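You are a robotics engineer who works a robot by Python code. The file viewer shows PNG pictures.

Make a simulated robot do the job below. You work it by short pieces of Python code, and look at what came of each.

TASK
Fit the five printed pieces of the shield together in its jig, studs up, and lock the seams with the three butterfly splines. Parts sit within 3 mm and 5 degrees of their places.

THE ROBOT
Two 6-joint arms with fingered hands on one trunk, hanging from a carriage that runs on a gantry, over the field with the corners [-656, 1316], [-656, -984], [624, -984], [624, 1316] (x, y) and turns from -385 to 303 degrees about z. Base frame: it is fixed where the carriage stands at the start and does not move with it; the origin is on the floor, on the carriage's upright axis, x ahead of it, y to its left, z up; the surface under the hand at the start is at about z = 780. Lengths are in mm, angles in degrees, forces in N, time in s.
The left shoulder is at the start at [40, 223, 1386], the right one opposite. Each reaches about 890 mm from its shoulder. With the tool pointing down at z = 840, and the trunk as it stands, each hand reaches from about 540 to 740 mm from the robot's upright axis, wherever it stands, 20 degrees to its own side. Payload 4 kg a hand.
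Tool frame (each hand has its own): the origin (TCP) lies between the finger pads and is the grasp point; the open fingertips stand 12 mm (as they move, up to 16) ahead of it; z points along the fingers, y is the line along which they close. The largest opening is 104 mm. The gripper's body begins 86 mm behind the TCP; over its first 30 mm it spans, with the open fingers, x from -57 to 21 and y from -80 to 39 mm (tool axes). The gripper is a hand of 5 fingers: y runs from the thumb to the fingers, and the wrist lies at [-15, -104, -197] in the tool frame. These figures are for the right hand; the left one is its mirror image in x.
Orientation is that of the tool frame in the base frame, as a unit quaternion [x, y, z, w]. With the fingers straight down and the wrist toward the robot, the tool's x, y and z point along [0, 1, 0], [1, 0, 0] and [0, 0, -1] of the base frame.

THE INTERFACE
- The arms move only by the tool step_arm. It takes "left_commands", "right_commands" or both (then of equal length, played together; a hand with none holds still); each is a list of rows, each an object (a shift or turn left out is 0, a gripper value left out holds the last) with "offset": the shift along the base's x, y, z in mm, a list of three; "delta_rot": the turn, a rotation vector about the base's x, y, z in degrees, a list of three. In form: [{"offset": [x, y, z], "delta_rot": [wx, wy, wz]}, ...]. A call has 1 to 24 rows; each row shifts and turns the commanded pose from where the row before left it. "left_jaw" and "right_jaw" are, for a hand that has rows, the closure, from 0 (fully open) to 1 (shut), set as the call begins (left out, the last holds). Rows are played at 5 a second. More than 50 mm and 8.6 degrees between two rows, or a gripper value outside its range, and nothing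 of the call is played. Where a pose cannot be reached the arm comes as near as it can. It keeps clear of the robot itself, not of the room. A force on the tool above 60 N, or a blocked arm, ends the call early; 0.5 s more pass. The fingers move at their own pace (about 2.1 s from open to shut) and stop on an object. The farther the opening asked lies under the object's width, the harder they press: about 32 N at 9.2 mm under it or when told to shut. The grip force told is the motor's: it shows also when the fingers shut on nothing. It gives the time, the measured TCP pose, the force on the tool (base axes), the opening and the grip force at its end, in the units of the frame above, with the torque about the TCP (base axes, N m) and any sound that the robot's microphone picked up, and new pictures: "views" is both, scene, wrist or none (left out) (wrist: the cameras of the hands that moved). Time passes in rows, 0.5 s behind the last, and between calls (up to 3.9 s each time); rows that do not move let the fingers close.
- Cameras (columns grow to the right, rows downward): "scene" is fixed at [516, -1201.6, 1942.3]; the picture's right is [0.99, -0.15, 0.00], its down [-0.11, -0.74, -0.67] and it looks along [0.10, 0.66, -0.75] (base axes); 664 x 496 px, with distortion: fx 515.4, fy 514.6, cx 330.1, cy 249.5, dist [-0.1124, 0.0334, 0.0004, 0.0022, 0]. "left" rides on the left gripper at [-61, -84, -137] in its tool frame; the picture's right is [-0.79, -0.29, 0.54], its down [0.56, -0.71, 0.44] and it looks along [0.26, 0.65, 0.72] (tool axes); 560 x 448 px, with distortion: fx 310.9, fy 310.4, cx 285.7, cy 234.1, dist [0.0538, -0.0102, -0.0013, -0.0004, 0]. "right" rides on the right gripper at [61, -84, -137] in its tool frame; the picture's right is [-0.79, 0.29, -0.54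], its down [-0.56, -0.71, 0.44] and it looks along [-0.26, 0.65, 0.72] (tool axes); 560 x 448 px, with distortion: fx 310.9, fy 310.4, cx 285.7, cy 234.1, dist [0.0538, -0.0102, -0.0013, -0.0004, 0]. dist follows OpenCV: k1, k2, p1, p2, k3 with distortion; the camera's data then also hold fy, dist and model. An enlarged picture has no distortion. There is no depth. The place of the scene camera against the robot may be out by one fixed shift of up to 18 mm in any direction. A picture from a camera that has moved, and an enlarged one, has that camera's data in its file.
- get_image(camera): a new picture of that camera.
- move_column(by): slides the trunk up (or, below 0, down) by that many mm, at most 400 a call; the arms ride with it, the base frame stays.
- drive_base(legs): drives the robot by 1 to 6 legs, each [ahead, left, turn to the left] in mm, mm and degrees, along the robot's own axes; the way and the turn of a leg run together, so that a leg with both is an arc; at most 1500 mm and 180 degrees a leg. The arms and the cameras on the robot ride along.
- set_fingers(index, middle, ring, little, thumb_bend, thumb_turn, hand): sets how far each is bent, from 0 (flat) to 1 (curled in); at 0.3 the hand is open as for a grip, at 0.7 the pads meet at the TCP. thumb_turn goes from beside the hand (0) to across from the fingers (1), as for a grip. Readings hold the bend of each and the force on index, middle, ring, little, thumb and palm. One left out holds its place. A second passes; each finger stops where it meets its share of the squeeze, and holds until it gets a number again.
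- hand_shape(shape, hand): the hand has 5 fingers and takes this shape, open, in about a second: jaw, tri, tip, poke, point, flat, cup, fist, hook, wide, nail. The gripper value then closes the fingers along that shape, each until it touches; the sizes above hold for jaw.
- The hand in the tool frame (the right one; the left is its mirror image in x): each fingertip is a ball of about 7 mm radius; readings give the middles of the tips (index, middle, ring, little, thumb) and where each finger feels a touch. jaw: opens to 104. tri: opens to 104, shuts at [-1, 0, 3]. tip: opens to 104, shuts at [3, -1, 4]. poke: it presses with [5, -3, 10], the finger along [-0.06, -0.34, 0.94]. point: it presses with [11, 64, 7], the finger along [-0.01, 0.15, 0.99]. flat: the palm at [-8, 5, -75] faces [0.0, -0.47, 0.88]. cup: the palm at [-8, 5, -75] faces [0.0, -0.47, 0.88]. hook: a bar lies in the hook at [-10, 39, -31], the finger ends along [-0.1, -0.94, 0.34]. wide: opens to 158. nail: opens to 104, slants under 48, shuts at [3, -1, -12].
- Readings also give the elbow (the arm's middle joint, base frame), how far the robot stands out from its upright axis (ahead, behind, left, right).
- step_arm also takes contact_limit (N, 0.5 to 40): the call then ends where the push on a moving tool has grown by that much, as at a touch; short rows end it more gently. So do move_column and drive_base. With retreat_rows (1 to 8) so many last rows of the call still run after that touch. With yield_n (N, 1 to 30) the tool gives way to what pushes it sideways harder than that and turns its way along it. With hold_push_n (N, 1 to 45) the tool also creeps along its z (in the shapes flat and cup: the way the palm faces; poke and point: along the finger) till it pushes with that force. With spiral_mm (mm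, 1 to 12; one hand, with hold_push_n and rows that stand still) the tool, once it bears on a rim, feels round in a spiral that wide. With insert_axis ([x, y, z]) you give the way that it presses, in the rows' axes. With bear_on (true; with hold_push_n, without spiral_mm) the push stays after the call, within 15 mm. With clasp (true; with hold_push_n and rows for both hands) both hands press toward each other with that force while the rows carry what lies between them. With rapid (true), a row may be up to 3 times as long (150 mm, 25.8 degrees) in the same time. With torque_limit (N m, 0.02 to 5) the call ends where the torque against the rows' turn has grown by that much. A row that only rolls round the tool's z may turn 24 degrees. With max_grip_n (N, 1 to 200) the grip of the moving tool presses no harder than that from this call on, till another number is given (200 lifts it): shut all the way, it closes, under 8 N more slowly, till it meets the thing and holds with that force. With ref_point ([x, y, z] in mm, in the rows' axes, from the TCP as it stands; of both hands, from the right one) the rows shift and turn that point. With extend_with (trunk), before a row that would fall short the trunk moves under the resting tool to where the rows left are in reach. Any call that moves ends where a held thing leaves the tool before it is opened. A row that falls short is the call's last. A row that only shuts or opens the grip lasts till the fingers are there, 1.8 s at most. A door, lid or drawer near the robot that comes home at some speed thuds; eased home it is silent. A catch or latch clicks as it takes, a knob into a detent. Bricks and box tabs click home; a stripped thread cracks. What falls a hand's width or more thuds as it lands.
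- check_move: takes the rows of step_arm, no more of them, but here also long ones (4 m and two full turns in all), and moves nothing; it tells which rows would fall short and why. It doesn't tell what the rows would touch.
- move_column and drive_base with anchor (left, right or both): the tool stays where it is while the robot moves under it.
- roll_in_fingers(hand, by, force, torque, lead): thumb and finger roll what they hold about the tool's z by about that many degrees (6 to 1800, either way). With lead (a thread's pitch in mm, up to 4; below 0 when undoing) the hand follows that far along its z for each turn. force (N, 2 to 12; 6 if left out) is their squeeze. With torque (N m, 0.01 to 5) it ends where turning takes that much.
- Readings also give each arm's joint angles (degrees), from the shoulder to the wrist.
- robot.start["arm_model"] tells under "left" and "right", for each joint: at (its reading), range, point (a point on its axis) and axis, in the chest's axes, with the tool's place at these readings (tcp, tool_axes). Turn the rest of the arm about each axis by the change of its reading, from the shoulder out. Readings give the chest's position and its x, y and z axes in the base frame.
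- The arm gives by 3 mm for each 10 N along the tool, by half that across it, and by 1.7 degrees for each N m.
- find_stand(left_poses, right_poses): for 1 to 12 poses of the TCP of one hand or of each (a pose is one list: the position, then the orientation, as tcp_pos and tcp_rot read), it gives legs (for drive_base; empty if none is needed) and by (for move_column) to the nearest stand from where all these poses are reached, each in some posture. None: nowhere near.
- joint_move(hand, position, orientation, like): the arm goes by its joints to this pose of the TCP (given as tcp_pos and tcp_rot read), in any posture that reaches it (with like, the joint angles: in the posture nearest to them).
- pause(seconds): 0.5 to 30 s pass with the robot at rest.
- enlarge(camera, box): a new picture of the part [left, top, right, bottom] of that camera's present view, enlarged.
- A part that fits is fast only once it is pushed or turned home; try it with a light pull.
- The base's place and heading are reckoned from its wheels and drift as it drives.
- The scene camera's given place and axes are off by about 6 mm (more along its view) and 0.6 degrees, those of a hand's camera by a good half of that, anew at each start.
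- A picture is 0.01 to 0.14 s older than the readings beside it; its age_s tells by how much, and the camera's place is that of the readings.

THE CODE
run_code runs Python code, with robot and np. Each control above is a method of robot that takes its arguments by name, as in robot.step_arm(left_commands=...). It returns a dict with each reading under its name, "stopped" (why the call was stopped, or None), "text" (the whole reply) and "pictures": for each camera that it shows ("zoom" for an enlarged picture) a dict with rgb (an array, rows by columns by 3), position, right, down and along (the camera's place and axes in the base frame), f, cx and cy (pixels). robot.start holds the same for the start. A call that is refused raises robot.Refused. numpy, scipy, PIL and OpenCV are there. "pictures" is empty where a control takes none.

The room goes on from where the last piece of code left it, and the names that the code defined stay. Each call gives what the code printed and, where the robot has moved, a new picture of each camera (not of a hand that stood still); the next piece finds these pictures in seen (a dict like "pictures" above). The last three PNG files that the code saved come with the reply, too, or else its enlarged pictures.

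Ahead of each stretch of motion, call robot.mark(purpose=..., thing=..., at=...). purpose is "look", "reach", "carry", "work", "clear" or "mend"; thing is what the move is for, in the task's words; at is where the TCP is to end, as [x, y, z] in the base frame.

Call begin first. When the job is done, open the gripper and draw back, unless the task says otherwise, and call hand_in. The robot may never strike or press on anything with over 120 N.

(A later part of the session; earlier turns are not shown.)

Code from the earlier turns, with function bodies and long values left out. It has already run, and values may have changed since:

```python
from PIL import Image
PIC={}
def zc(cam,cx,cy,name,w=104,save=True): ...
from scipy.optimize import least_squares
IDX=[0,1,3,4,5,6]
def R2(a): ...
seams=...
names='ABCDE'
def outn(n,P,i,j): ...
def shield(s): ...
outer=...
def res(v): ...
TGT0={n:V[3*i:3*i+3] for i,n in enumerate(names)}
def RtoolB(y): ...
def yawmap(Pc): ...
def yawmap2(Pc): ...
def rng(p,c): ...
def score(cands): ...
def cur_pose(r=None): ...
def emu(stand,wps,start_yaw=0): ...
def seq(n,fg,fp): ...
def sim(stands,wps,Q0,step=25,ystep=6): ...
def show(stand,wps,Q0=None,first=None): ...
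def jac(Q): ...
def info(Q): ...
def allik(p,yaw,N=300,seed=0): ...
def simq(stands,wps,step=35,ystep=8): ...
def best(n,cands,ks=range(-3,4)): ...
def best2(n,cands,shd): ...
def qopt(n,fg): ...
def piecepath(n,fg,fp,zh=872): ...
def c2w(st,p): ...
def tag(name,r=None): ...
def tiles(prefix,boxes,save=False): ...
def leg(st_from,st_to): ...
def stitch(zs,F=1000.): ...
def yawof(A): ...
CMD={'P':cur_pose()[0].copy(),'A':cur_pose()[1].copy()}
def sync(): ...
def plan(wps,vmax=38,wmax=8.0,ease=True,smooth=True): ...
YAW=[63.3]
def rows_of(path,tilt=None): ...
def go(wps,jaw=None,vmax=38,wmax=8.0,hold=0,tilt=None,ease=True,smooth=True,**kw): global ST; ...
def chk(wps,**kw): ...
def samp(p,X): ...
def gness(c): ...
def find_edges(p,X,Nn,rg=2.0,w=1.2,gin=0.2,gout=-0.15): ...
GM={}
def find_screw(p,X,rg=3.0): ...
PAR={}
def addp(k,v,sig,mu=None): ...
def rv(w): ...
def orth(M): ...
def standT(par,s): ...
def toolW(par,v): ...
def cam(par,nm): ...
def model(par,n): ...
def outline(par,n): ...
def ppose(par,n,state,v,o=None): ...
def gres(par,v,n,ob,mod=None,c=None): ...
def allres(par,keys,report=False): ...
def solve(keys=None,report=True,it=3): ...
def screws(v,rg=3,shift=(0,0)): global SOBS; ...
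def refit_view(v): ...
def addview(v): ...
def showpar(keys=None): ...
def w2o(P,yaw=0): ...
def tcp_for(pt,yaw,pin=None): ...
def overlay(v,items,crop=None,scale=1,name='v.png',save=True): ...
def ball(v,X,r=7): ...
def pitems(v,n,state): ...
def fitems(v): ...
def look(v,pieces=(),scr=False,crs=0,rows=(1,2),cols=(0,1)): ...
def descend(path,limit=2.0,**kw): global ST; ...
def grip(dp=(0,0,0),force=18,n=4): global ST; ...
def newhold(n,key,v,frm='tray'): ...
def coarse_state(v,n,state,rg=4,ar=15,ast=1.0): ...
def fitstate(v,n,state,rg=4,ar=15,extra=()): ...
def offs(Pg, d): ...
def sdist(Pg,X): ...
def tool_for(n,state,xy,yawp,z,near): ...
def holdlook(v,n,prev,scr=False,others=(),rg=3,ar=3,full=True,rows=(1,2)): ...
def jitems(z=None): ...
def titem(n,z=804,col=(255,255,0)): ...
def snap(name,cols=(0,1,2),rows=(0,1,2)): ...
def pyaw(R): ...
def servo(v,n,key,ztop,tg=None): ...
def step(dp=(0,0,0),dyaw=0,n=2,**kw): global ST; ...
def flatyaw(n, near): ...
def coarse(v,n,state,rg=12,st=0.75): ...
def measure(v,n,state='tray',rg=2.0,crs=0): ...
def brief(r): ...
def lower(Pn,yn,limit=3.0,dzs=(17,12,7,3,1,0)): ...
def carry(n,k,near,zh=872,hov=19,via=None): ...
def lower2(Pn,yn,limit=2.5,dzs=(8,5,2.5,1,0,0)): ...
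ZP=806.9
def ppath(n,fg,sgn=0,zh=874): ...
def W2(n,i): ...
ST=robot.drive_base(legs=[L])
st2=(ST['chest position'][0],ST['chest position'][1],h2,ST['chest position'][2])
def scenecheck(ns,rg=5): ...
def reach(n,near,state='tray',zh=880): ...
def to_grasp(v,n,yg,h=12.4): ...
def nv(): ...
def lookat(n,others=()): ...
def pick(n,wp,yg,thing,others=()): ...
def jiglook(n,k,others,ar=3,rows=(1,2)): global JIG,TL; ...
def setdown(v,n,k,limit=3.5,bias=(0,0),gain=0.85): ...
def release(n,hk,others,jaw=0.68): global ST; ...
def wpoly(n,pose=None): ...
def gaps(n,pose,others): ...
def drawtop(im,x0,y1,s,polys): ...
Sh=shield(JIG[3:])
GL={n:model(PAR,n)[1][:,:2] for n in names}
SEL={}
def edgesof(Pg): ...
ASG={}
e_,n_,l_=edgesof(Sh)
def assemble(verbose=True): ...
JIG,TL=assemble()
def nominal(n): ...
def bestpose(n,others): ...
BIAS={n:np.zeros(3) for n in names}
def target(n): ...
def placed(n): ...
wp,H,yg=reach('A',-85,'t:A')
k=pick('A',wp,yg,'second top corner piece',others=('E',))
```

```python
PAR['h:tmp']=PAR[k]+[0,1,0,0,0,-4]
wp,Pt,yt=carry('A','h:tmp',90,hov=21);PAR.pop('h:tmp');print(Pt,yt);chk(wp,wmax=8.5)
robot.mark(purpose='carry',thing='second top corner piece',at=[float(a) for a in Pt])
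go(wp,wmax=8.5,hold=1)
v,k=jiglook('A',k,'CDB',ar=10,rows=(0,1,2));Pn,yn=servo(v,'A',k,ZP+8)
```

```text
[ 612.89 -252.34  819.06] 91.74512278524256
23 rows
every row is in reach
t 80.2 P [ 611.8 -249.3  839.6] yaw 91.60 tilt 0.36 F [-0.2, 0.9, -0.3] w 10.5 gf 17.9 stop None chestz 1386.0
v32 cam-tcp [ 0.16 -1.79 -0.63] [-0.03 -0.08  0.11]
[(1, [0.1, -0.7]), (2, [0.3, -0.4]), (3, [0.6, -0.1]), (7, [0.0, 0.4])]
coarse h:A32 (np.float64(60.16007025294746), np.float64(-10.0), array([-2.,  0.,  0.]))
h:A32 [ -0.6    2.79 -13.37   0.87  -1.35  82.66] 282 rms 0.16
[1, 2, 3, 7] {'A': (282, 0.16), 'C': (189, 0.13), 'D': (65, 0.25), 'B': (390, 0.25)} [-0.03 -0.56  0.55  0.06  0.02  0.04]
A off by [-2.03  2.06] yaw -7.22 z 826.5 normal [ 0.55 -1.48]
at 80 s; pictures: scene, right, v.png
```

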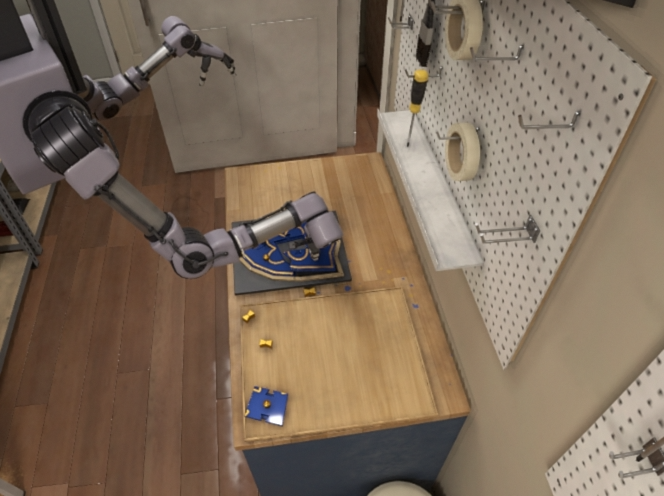

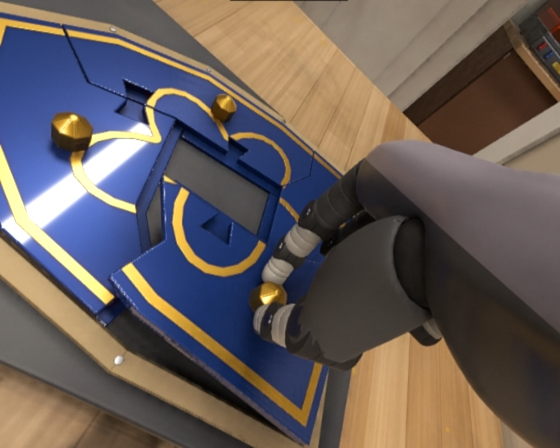

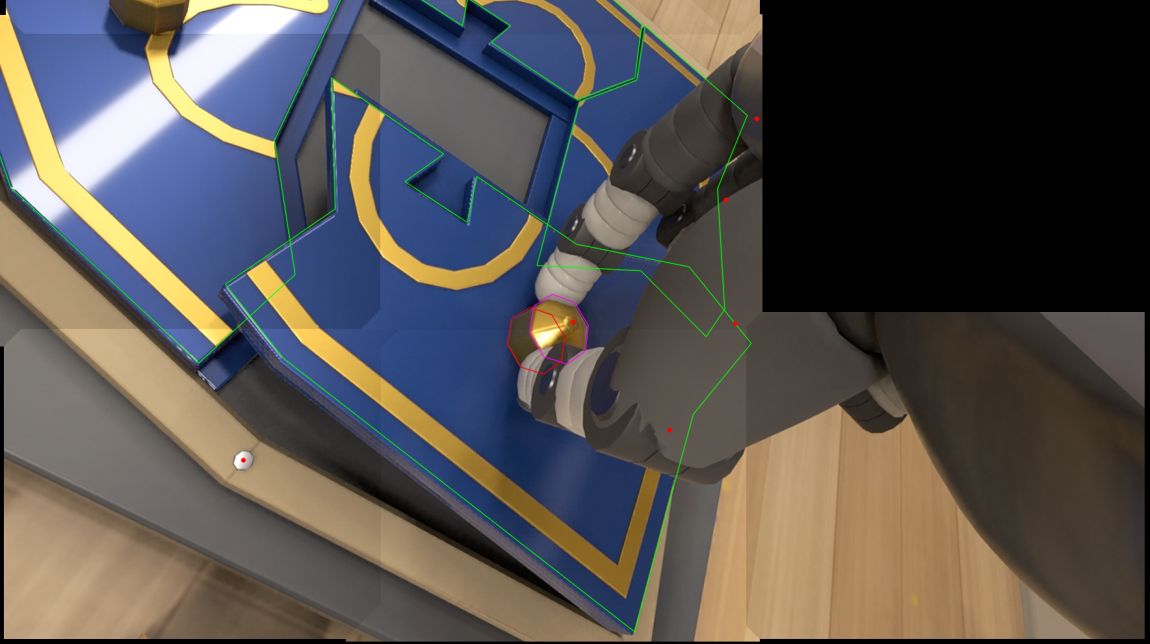

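```python
Pn,yn=servo(v,'A',k,ZP+14.5)
P0=CMD['P'].copy();y0=YAW[0]
descend([[*(P0+(Pn-P0)*np.array([a,a,b])),y0+(yn-y0)*a] for a,b in ((.35,0),(.75,.2),(1,.6),(1,1),(1,1))],2.5)
v,k=jiglook('A',k,'CDB',ar=4,rows=(0,1,2));Pn,yn=servo(v,'A',k,ZP+7.5)
```

```text
A off by [-2.03  2.06] yaw -7.22 z 826.5 normal [ 0.55 -1.48]
t 81.7 P [ 615.2 -252.5  833.8] yaw 99.06 tilt 0.41 F [-0.2, -0.1, -0.7] w 10.1 gf 18.2 stop None chestz 1386.0
v33 cam-tcp [-1.95  1.11  0.47] [-0.09  0.07 -0.  ]
[(2, [-0.1, -0.1]), (3, [-0.1, 0.1]), (7, [-0.0, -0.0])]
coarse h:A33 (np.float64(50.415717222818), np.float64(4.0), array([ 0., -1.,  0.]))
h:A33 [ -0.51   1.51 -13.34   0.47  -0.87  89.44] 275 rms 0.15
[2, 3, 7] {'A': (275, 0.15), 'C': (304, 0.12), 'D': (35, 0.42), 'B': (388, 0.3)} [ 0.04  0.01 -0.08  0.04  0.02  0.01]
A off by [1.72 0.74] yaw 6.92 z 820.6 normal [ 0.3  -0.58]
at 82 s; pictures: scene, right, v.png
```

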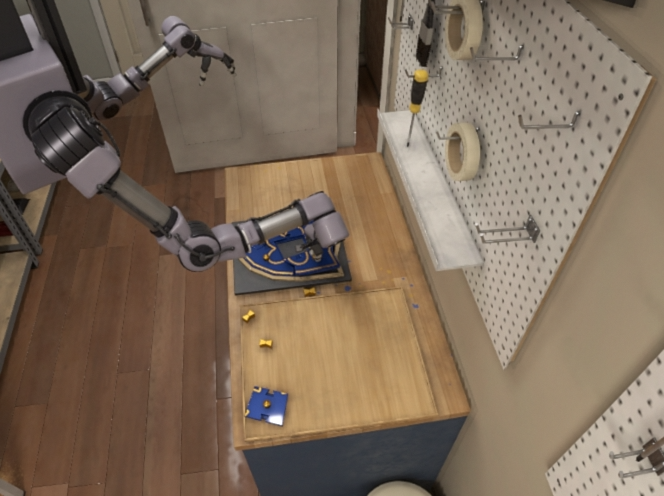

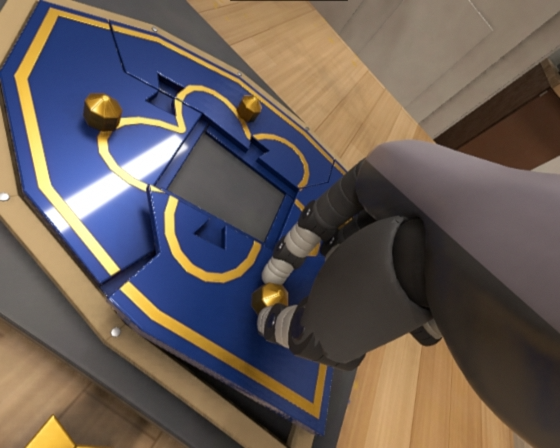

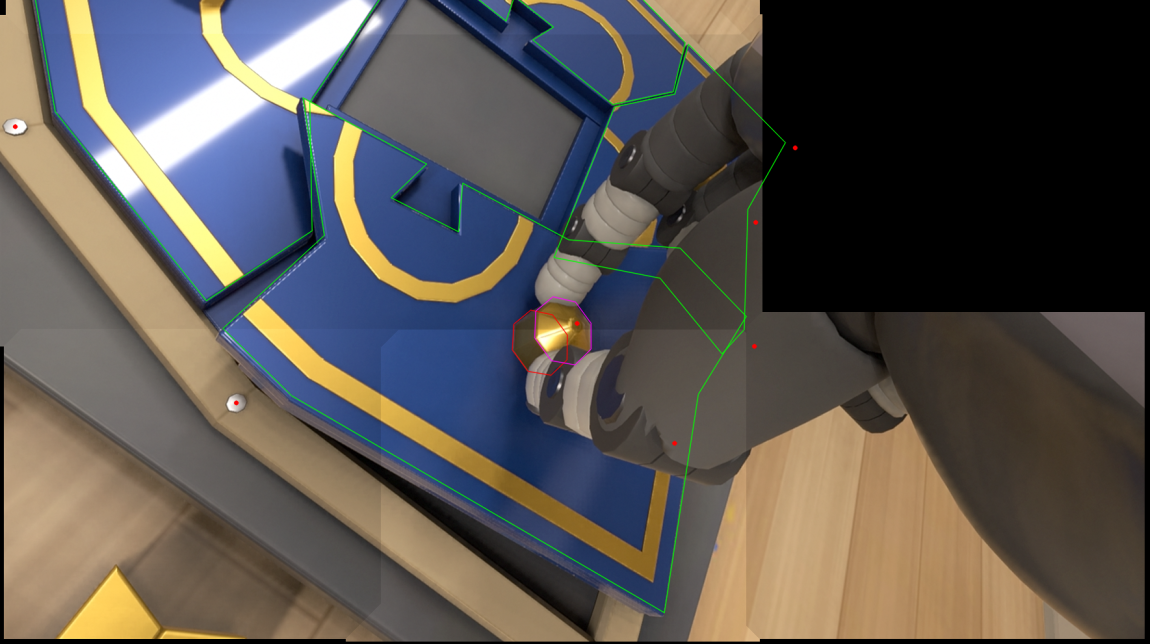

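```python
print(ST['text'])
ST=robot.pause(seconds=1.0);brief(ST);print(ST['right_bend'],ST['right_finger forces'],ST['right_fingertips'])
v,k=jiglook('A',k,'CDB',ar=8,rows=(0,1,2));Pn,yn=servo(v,'A',k,ZP+7.5)
```

```text
t: 81.7
left_tcp_pos: [370.8, 436.8, 1021.7]
left_tcp_rot: [0.531, 0.848, -0.001, 0.0]
left_contact_force: [-0.6, -0.1, 0.8]
left_wrist_torque: [0.0, -0.03, -0.01]
left_grip_width: 103.8
left_finger_force: 0.0
left_shape: jaw
left_bend: [0.3, 0.3, 0.3, 0.3, 0.3, 0.98]
left_finger forces: [0.0, 0.1, 0.0, 0.0, 0.0, 0.1]
left_fingertips: [[-11.0, 57.6, 2.6], [9.9, 60.1, 3.9], [31.1, 59.0, -0.6], [54.9, 55.1, -18.4], [-0.1, -58.8, 1.6]]
left_joint angles: [24.3, 24.6, 0.0, 90.9, 24.5, -78.1, 0.4]
left_elbow: [37.6, 209.4, 1113.2]
right_tcp_pos: [615.2, -252.5, 833.8]
right_tcp_rot: [-0.079, 0.997, -0.002, 0.003]
right_contact_force: [-0.2, -0.1, -0.7]
right_wrist_torque: [0.0, 0.01, -0.04]
right_grip_width: 10.1
right_finger_force: 18.2
right_shape: tip
right_bend: [0.67, 1.0, 1.0, 1.0, 0.65, 1.0]
right_finger forces: [17.3, 0.1, 0.0, 0.0, 17.0, 0.0]
right_fingertips: [[5.9, 11.1, 3.9], [-9.7, -3.2, -59.0], [-26.9, -4.7, -66.0], [-43.1, -8.1, -69.9], [-0.1, -14.3, 2.8]]
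right_touch: [[4.1, 8.6, 4.0], -, -, -, [-1.2, -8.8, 2.0]]
right_joint angles: [21.8, 15.7, 0.0, 69.0, 50.6, -84.3, -80.1]
right_elbow: [334.5, -404.7, 1092.7]
right joints allow a turn about the tool's z of: [220.0, -40.0]
trunk travel left (down, up): [-559.0, 241.0]
robot x, y, heading: [21.8, -202.5, 25.7]
stands out: [668.0, 94.0, 487.0, 457.0]
chest position: [23.1, -203.8, 1386.0]
chest axes: [[0.8994, 0.4371, 0.0], [-0.4371, 0.8994, 0.0], [0.0, 0.0, 1.0]]
t 82.7 P [ 615.1 -252.6  833.7] yaw 99.06 tilt 0.41 F [1.1, -0.6, -0.7] w 10.1 gf 18.2 stop None chestz 1386.0
[0.67, 1.0, 1.0, 1.0, 0.65, 1.0] [17.6, 0.0, 0.1, 0.0, 17.2, 0.1] [[5.9, 11.1, 3.9], [-9.7, -3.2, -59.0], [-26.9, -4.7, -66.0], [-43.1, -8.1, -69.9], [0.2, -14.8, 2.3]]
v34 cam-tcp [-1.96  1.1   0.56] [-0.09  0.09 -0.01]
[(2, [-0.1, -0.1]), (3, [-0.1, 0.1])]
coarse h:A34 (np.float64(75.75460579705663), np.float64(-2.0), array([-1.,  0.,  0.]))
h:A34 [ -0.64   2.11 -13.39   0.86  -0.94  87.19] 277 rms 0.15
[2, 3, 7] {'A': (277, 0.15), 'C': (305, 0.13), 'D': (37, 0.46), 'B': (388, 0.29)} [ 0.04  0.   -0.08  0.03  0.04  0.01]
A off by [1.04 0.4 ] yaw 4.65 z 820.5 normal [ 0.72 -0.57]
at 83 s; pictures: scene, v.png
```

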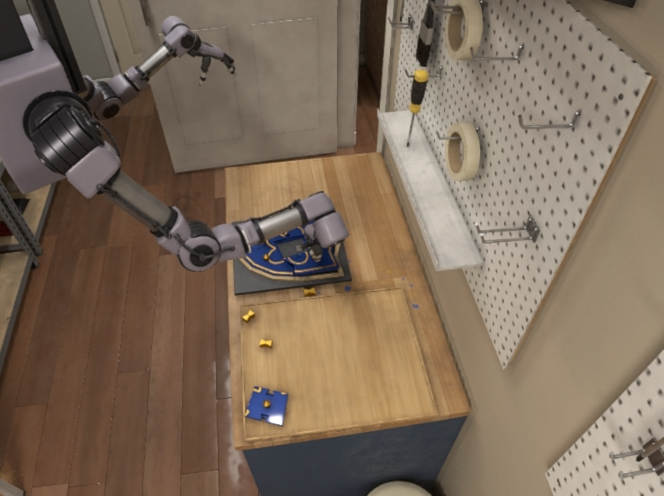

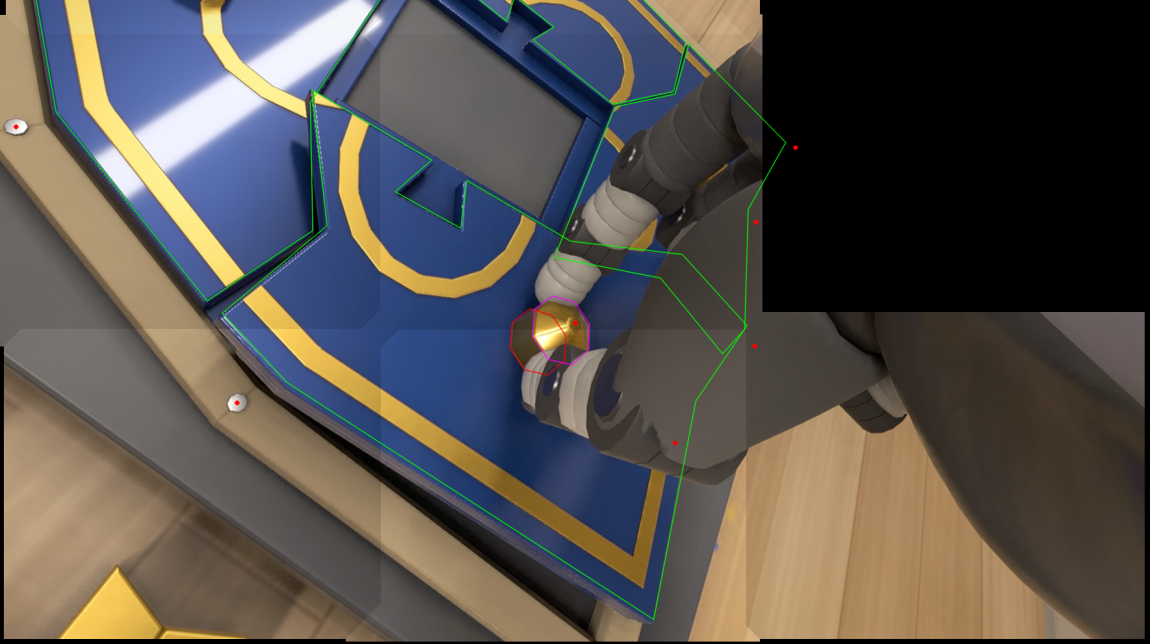

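```python
ST=robot.pause(seconds=1.5);brief(ST);print(ST['right_bend'],ST['right_finger forces'],ST['right_fingertips'],ST.get('right_touch'))
v,k=jiglook('A',k,'CDB',ar=8,rows=(0,1,2));Pn,yn=servo(v,'A',k,ZP+7.5)
```

```text
t 84.2 P [ 615.1 -252.6  833.7] yaw 99.06 tilt 0.41 F [0.1, 0.6, -0.6] w 10.1 gf 17.6 stop None chestz 1386.0
[0.67, 1.0, 1.0, 1.0, 0.65, 1.0] [17.6, 0.1, 0.0, 0.0, 17.1, 0.0] [[5.9, 11.1, 3.9], [-9.7, -3.2, -59.0], [-26.9, -4.7, -66.0], [-43.1, -8.1, -69.9], [0.2, -14.8, 2.3]] [[4.6, 7.7, 4.0], None, None, None, [0.4, -10.0, 2.5]]
v35 cam-tcp [-1.86  1.1   0.56] [-0.09  0.09 -0.01]
[(1, [-0.1, -0.2]), (2, [-0.1, -0.1]), (3, [-0.1, 0.1])]
coarse h:A35 (np.float64(80.47654030490088), np.float64(0.0), array([0., 0., 0.]))
h:A35 [ -0.64   2.11 -13.38   0.88  -0.93  87.2 ] 277 rms 0.15
[1, 2, 3, 7] {'A': (277, 0.15), 'C': (305, 0.13), 'D': (37, 0.46), 'B': (388, 0.28)} [ 0.02  0.   -0.08  0.01  0.06 -0.  ]
A off by [1.07 0.4 ] yaw 4.66 z 820.5 normal [ 0.76 -0.54]
at 84 s; pictures: scene, v.png
```

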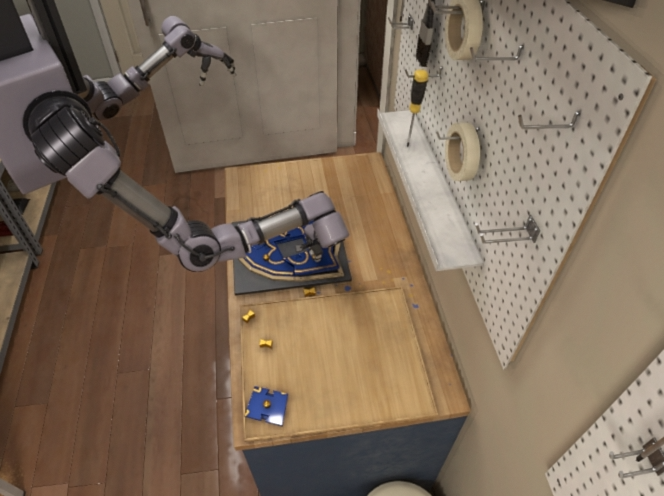

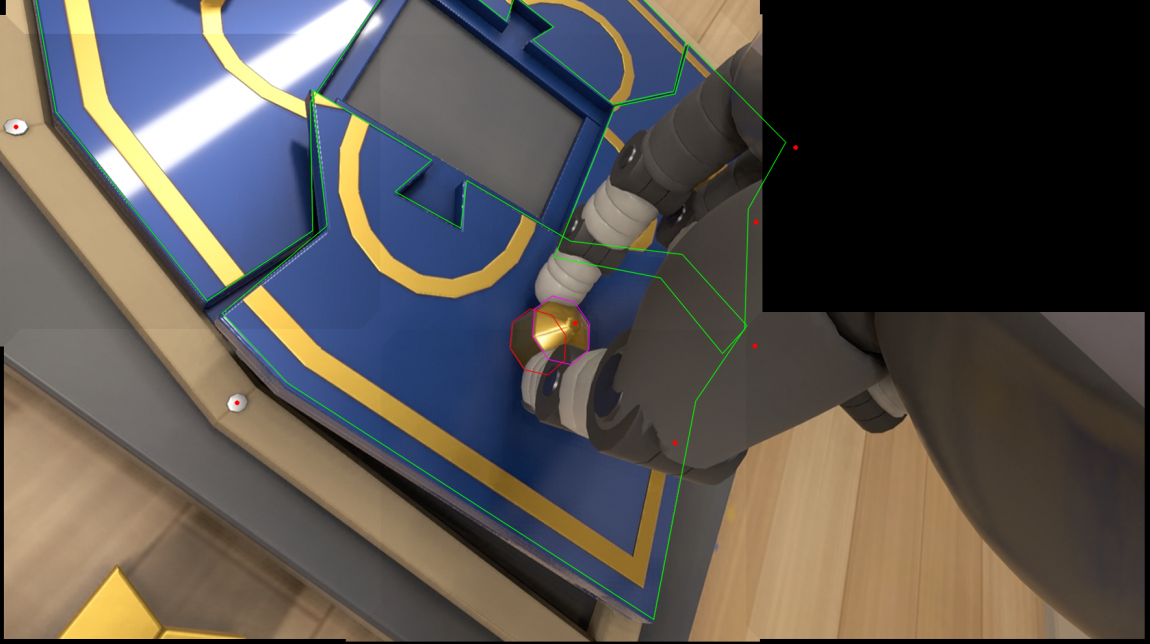

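```python
Pn,yn=servo(v,'A',k,ZP+13)
P0=CMD['P'].copy();y0=YAW[0];Pn[:2]=P0[:2]+.85*(Pn-P0)[:2]
descend([[*(P0+(Pn-P0)*np.array([a,a,b])),y0+(yn-y0)*a] for a,b in ((.4,0),(.8,.3),(1,1),(1,1))],2.5)
v,k=jiglook('A',k,'CDB',ar=4,rows=(0,1,2));Pn,yn=servo(v,'A',k,ZP+7.5)
```

```text
A off by [1.07 0.4 ] yaw 4.66 z 820.5 normal [ 0.76 -0.54]
t 85.3 P [ 613.4 -253.3  833. ] yaw 94.36 tilt 0.36 F [-0.7, -0.4, -1.0] w 10.1 gf 17.8 stop None chestz 1386.0
v36 cam-tcp [-1.04  2.03 -0.92] [0.13 0.04 0.11]
[(2, [0.2, 1.0]), (3, [0.3, 1.0]), (7, [0.4, 0.7])]
coarse h:A36 (np.float64(80.43761212883845), np.float64(0.0), array([0., 0., 0.]))
h:A36 [ -0.64   2.12 -13.38   0.94  -0.96  87.16] 277 rms 0.14
[2, 3, 7] {'A': (277, 0.14), 'C': (281, 0.13), 'D': (58, 0.28), 'B': (389, 0.29)} [-0.4  -0.55 -0.47  0.05  0.08  0.03]
A off by [-0.73 -0.12] yaw 0.01 z 818.7 normal [ 0.78 -1.12]
at 85 s; pictures: scene, right, v.png
```

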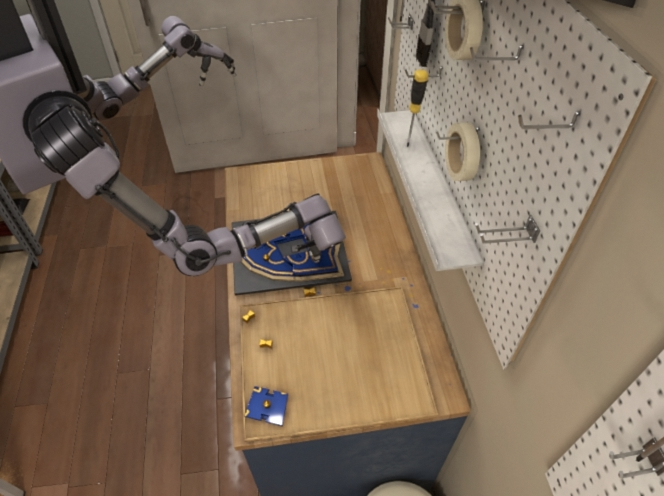

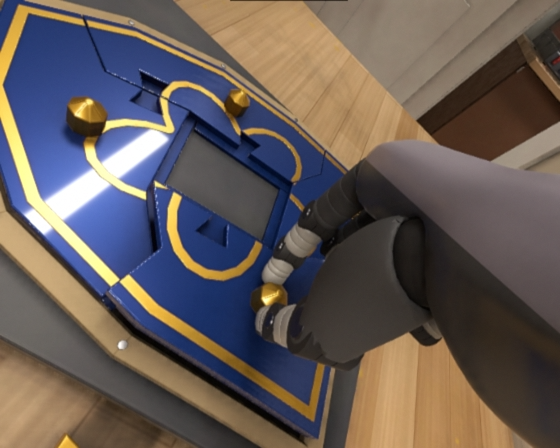

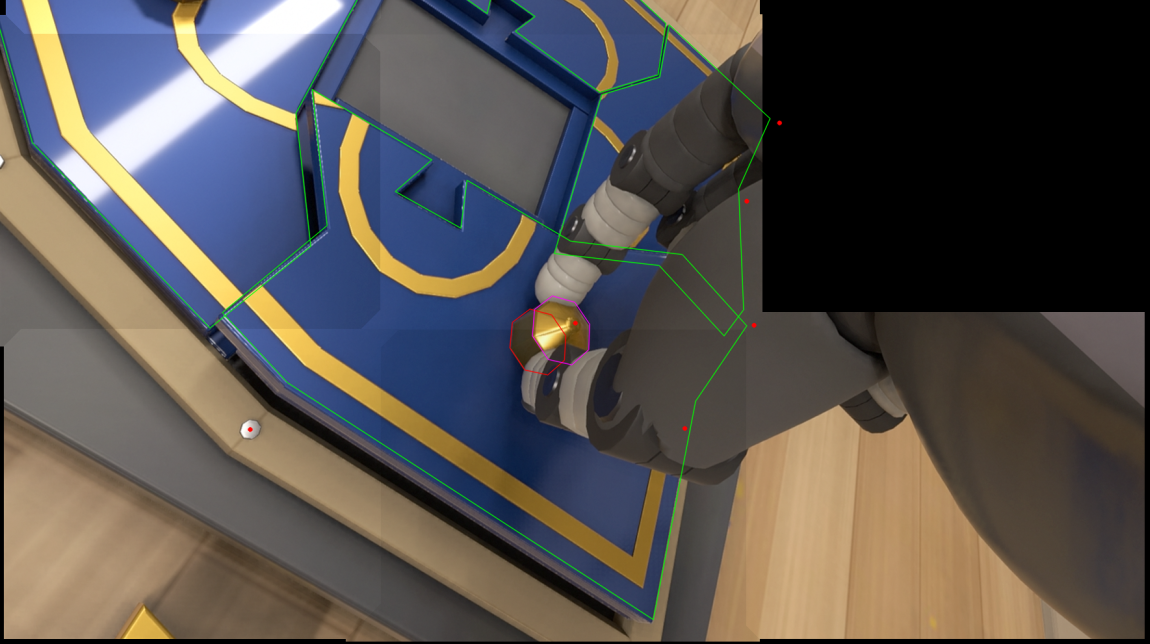

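```python
Pn[:2]=CMD['P'][:2]+.8*(Pn-CMD['P'])[:2]
st_=lower2(Pn,yn,dzs=(3.5,2,0.7,0))
v,k=jiglook('A',k,'CDB',ar=3,rows=(0,1,2));Pn,yn=servo(v,'A',k,ZP)
if not st_ and np.linalg.norm((Pn-CMD['P'])[:2])<0.7 and abs(yn-YAW[0])<0.5:
    setdown(v,'A',k,gain=.7)
    v,k=jiglook('A',k,'CDB',ar=3,rows=(0,1,2));Pn,yn=servo(v,'A',k,ZP)
```

```text
t 86.5 P [ 613.5 -253.5  827.4] yaw 94.36 tilt 0.36 F [-0.5, 0.9, -0.1] w 10.1 gf 17.8 stop None chestz 1386.0
v37 cam-tcp [-0.17  0.94 -0.28] [0.04 0.07 0.02]
[(2, [0.4, -1.7]), (3, [0.7, -1.0])]
coarse h:A37 (np.float64(80.88080388538042), np.float64(0.0), array([0., 0., 0.]))
h:A37 [ -0.63   2.11 -13.4    0.87  -0.98  87.14] 277 rms 0.14
[2, 3, 7] {'A': (277, 0.14), 'C': (282, 0.12), 'D': (58, 0.31), 'B': (387, 0.31)} [0.19 0.07 0.69 0.13 0.02 0.09]
A off by [ 0.41 -0.23] yaw 0.01 z 814.5 normal [ 0.67 -1.2 ]
A off by [ 0.51 -0.39] yaw 0.01 z 814.5 normal [ 0.67 -1.2 ]
t 89.2 P [ 614.4 -251.6  819.1] yaw 94.36 tilt 0.36 F [0.1, 1.0, 1.1] w 10.2 gf 18.2 stop stopped in row 10 (right hand): the force on the tool changed by as much as was asked; the commanded pose now lies on the row's line, as far along as the tool got chestz 1386.0
v38 cam-tcp [-1.75  0.35 -0.98] [ 0.09 -0.06  0.02]
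[(7, [-0.1, -0.1])]
coarse h:A38 (np.float64(78.30978191515749), np.float64(0.0), array([0., 0., 0.]))
h:A38 [ -0.82   2.05 -13.13  -0.04   0.05  86.61] 278 rms 0.14
[7] {'A': (278, 0.14), 'C': (243, 0.14), 'D': (52, 0.39), 'B': (387, 0.28)} [ 0.09 -0.    1.17 -0.    0.15  0.13]
A off by [0.49 1.1 ] yaw -0.50 z 806.6 normal [-0.26 -0.12]
at 89 s; pictures: scene, right, v.png
```

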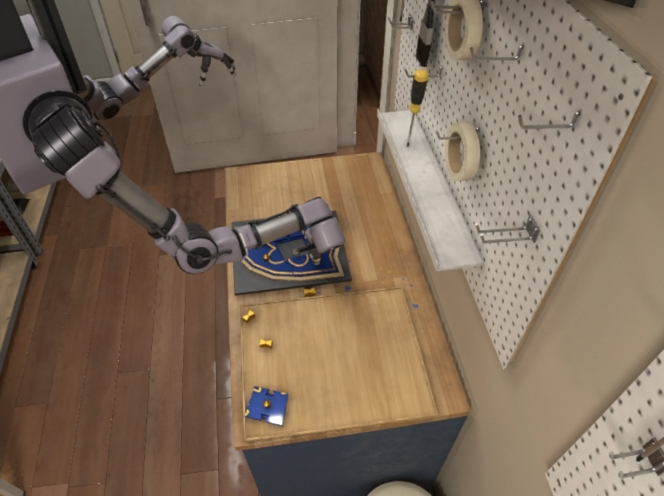

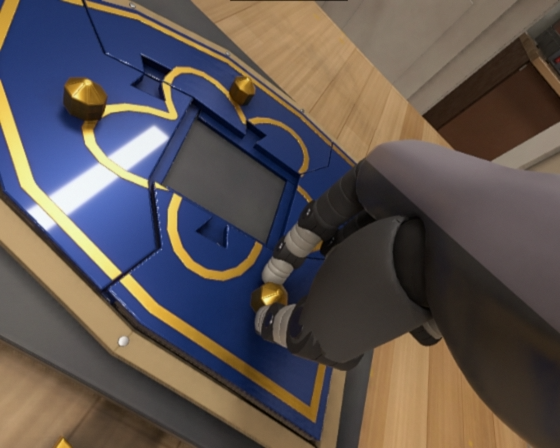

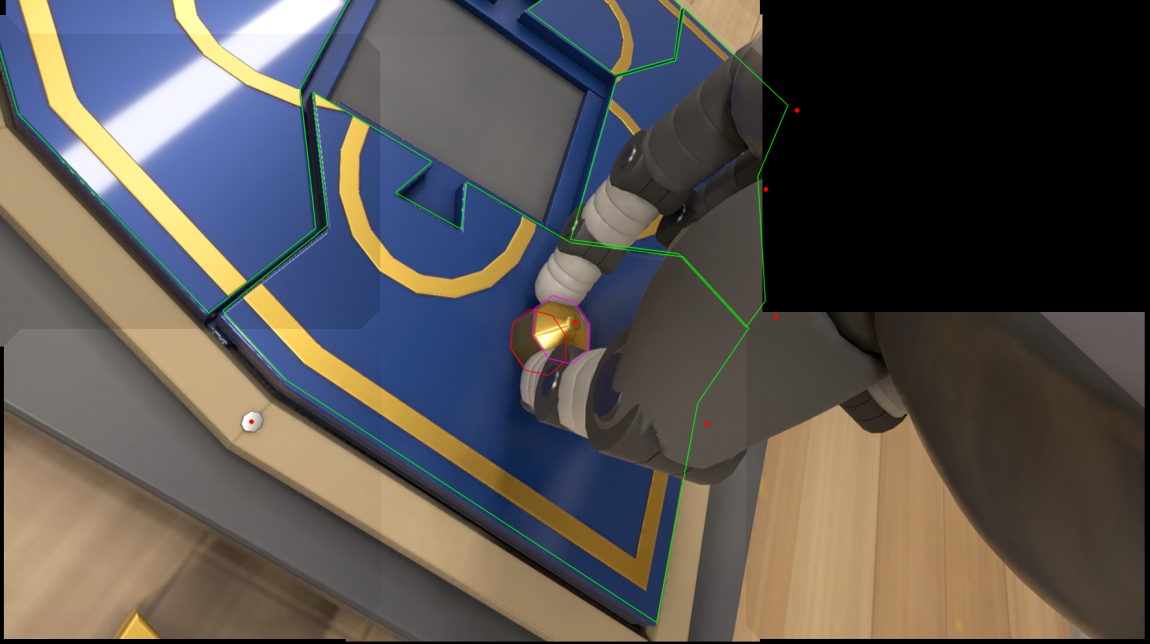

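```python
step((-0.45,-1.0,0),0.5,2,right_jaw=1.0,max_grip_n=5)
v,k=jiglook('A',k,'CDB',ar=3,rows=(0,1,2));Pn,yn=servo(v,'A',k,ZP)
```

```text
t 90.2 P [ 613.9 -252.3  820.4] yaw 94.93 tilt 0.36 F [0.0, 0.7, -0.5] w 12.6 gf 5.3 stop None chestz 1386.0
v39 cam-tcp [-1.41  0.38 -0.36] [ 0.12 -0.03  0.14]
[(7, [-0.2, 0.7])]
coarse h:A39 (np.float64(77.37671064147571), np.float64(-1.0), array([-1.,  0.,  0.]))
h:A39 [ -0.64   2.46 -13.35   0.02   0.15  86.02] 277 rms 0.14
[3, 7] {'A': (277, 0.14), 'C': (262, 0.12), 'D': (50, 0.4), 'B': (387, 0.38)} [ 0.12 -0.59 -0.33  0.19  0.04  0.03]
A off by [-0.2  0. ] yaw -0.55 z 806.5 normal [-0.3  -0.23]
at 90 s; pictures: scene, v.png
```

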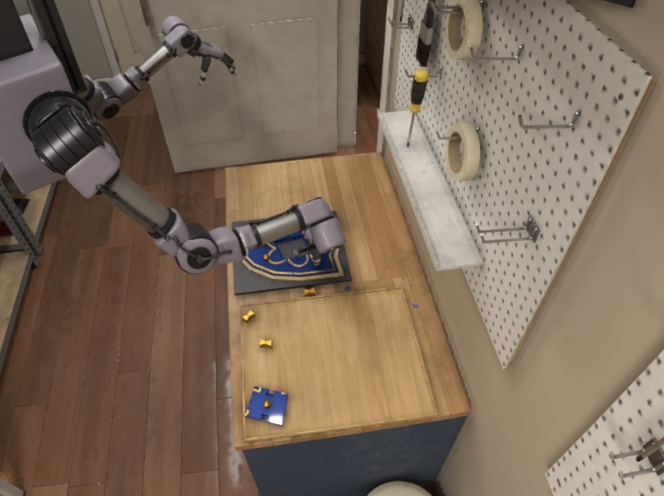

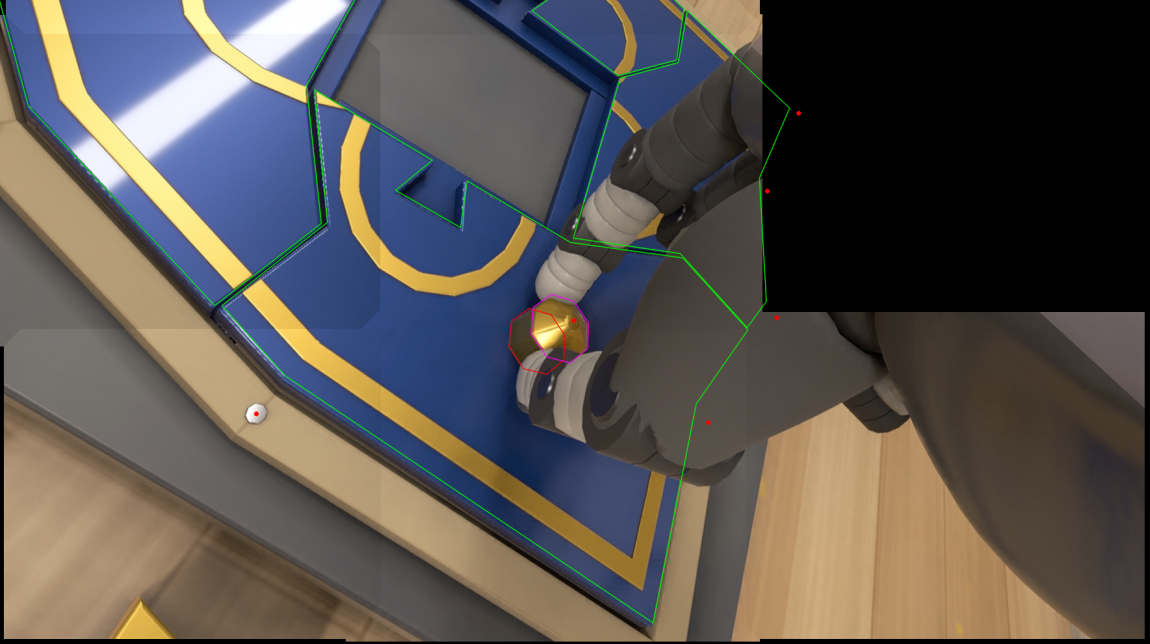

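```python
step((0.1,-0.1,0),0.9,1)
v,k=jiglook('A',k,'CDB',ar=2,rows=(0,1,2));Pn,yn=servo(v,'A',k,ZP)
robot.mark(purpose='clear',thing='second top corner piece',at=[float(a) for a in CMD['P']+[0,0,50]])
v=release('A',k,'CDB')
BIAS['E']=bestpose('E','ABCD');print(gaps('E',target('E'),'ABCD'))
scenecheck('E')
Image.fromarray(PIC[v]['rgb'][::2,::2]).save('v.png')
```

```text
t 90.9 P [ 613.7 -252.4  820.5] yaw 95.84 tilt 0.26 F [0.4, 0.0, -0.2] w 12.0 gf 5.0 stop None chestz 1386.0
v40 cam-tcp [ 0.45 -0.68 -0.37] [ 0.03 -0.03 -0.01]
[(7, [0.8, 0.3])]
coarse h:A40 (np.float64(77.63147069143399), np.float64(-1.0), array([0., 0., 0.]))
h:A40 [ -0.7    2.37 -13.37  -0.12  -0.17  85.45] 279 rms 0.15
[3, 7] {'A': (279, 0.15), 'C': (282, 0.12), 'D': (46, 0.34), 'B': (387, 0.33)} [-0.86 -0.09 -0.36  0.1   0.01  0.06]
A off by [-0.37 -0.31] yaw -0.25 z 806.6 normal [-0.34 -0.19]
t 93.2 P [ 613.7 -251.5  826.5] yaw 95.84 tilt 0.26 F [-0.5, -0.5, 0.8] w 30.5 gf 0.0 stop None chestz 1386.0
v41 cam-tcp [-2.   -0.81  1.02] [ 0.07 -0.06  0.06]
[(7, [-0.5, 0.7])]
coarse p:A (np.float64(78.74303385032431), np.float64(0.0), array([0., 0., 0.]))
p:A [ 610.87 -253.3   806.56    0.05   -0.1  -178.78] 273 rms 0.15
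A placed off [-0.75 -0.27] yaw -0.26 z 806.6 tilt [ 0.09 -0.04]
C placed off [-0.49 -0.14] yaw -0.28 z 806.6 tilt [ 0.26 -0.09]
D placed off [-0.54  0.05] yaw -0.53 z 806.9 tilt [0.13 0.13]
B placed off [-0.55 -0.22] yaw 0.02 z 807.1 tilt [0.16 0.04]
E bias [-0.62 -0.14 -0.25] gap changes [-0.1  -0.08 -0.31  0.1  -0.16 -0.21  0.01 -0.37]
{'AE': [1.0, 0.9], 'EB': [0.8, 1.0], 'EC': [1.5, 1.5], 'ED': [1.8, 1.3]}
E scene: shift [0.08 0.05] turn -0.02 114 edges rms 0.07
at 93 s; pictures: scene, right, v.png
```

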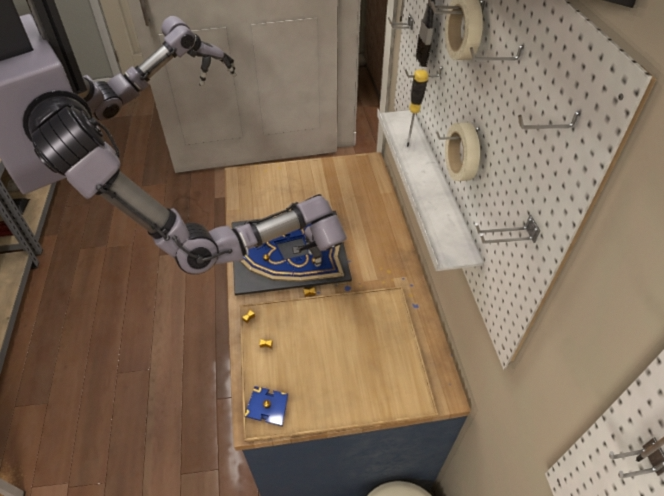

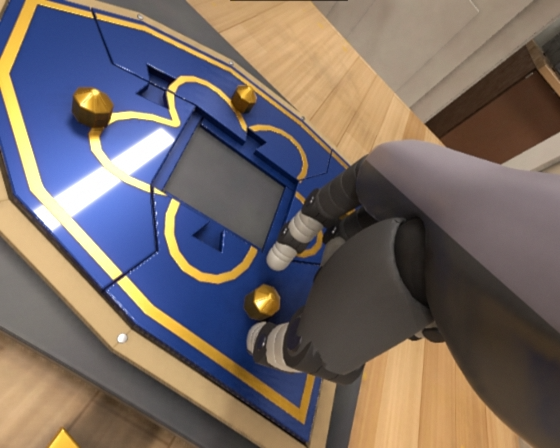

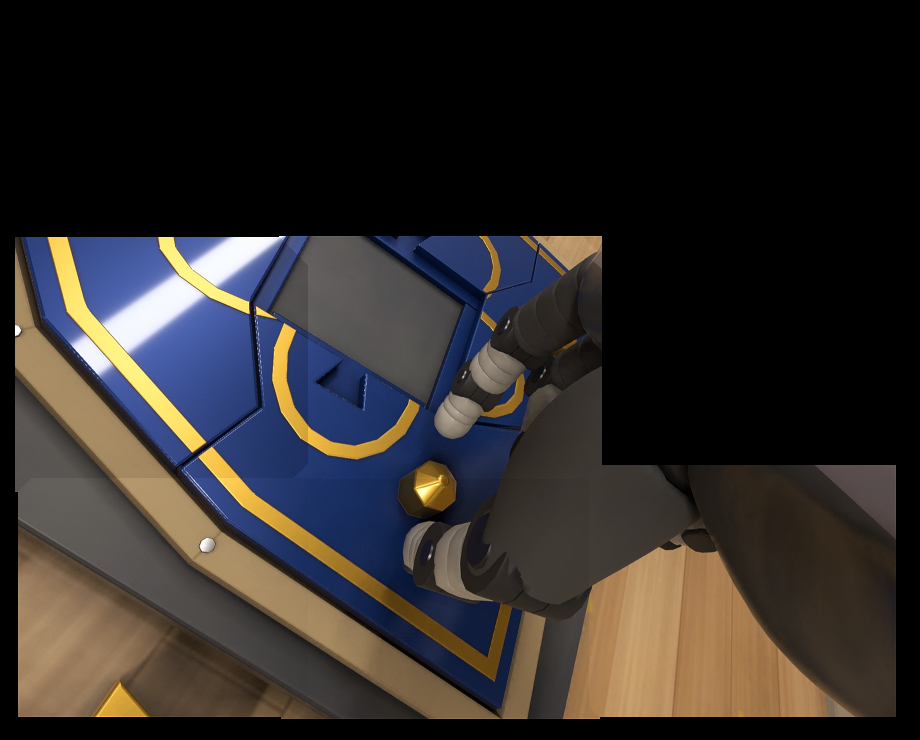

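```python
PANG=16.
wp,H,yg=reach('E',-115);print(H,yg)
xy,yp=target('E');yt=yg+yp-3;Pt=tcp_for(np.r_[xy,ZP+8],yt)
full=wp+[(H-[0,0,26],yg),(H+[0,0,35],yg),(Pt+[0,0,55],yt),(Pt,yt)]
show(st2,full,np.array(ST['right_joint angles'])[IDX],(CMD['P'],YAW[0]))
chk(wp+[(H-[0,0,26],yg)],wmax=8.5);chk(full)
```

```text
[ 439.88 -664.96  837.6 ] -114.94037704905162
[ 614. -255.  853.] 93 Q [ 18.  17.  77.  51. -83. -71.] e 0.0 sv 91 dq 7 mg 32 [ 173. -325. -302.]
[ 527. -460.  880.] -10 Q [-27.  30. 113.  -4. -60.  57.] e 0.0 sv 81 dq 8 mg 31 [ -67. -397. -278.]
[ 444. -656.  860.] -112 Q [ -30.   48.  102.   24. -101.  149.] e 0.0 sv 54 dq 6 mg 14 [ -48. -478. -216.]
[ 440. -665.  838.] -115 Q [-27.  45.  96.  23. -99. 148.] e 0.0 sv 62 dq 6 mg 16 [ -46. -465. -232.]
[ 440. -665.  812.] -115 Q [-24.  40.  90.  17. -96. 145.] e 0.0 sv 73 dq 6 mg 19 [ -39. -443. -254.]
[ 440. -665.  873.] -115 Q [-33.  54. 104.  32. -99. 156.] e 0.0 sv 45 dq 8 mg 16 [ -47. -501. -186.]
[ 559. -185.  874.] 93 Q [ 13.   7.  90.  41. -88. -64.] e 0.0 sv 48 dq 8 mg 14 [ 148. -264. -326.]
[ 559. -185.  818.] 93 Q [ 14.   6.  80.  40. -80. -70.] e 0.0 sv 101 dq 6 mg 29 [ 152. -259. -325.]
28 rows
every row is in reach
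59 rows
every row is in reach
at 93 s; pictures: scene
```

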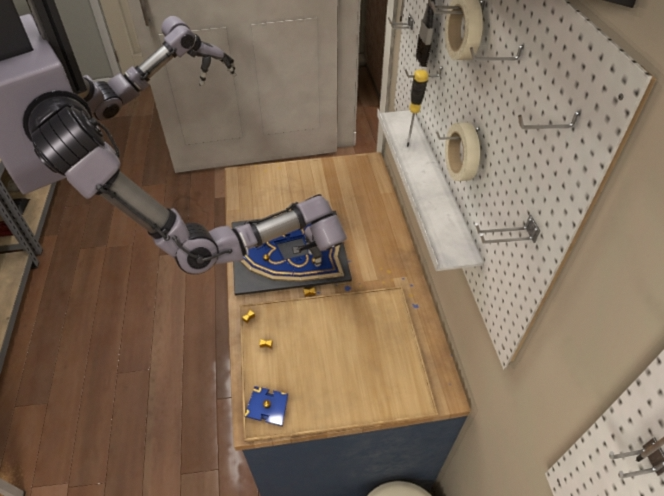

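```python
zc('scene',262,325,'sP1',save=False);zc('scene',310,292,'sP3',save=False)
robot.mark(purpose='reach',thing='centre piece of the shield',at=[float(a) for a in H-[0,0,26]])
go(wp,jaw=0.68,wmax=8.5,hold=1)
v=nv();look(v,[('E','tray')],crs=4);solve(['v:'+v],False);print(measure(v,'E'));solve(['v:'+v],False);print(PAR['v:'+v])
Pn,yn=to_grasp(v,'E',yg)
overlay(v,pitems(v,'E','tray')+fitems(v),crop=(300,700,1400,1440));
```

```text
t 96.6 P [ 522.2 -468.3  879. ] yaw -14.79 tilt 0.34 F [0.1, -0.4, -0.2] w 30.5 gf 0.1 stop None chestz 1386.0
t 99.7 P [ 439.8 -662.1  837.6] yaw -114.82 tilt 0.32 F [-0.5, 0.3, 0.1] w 30.5 gf 0.1 stop None chestz 1386.0
v42 cam-tcp [-1.22  0.67 -0.1 ] [-0.2   0.06 -0.04]
113
[ 0.43 -0.45  0.68  0.04 -0.12 -0.15]
to go [  0.26  -2.75 -25.83] dyaw 0.06
at 100 s; pictures: scene, right, v.png
```

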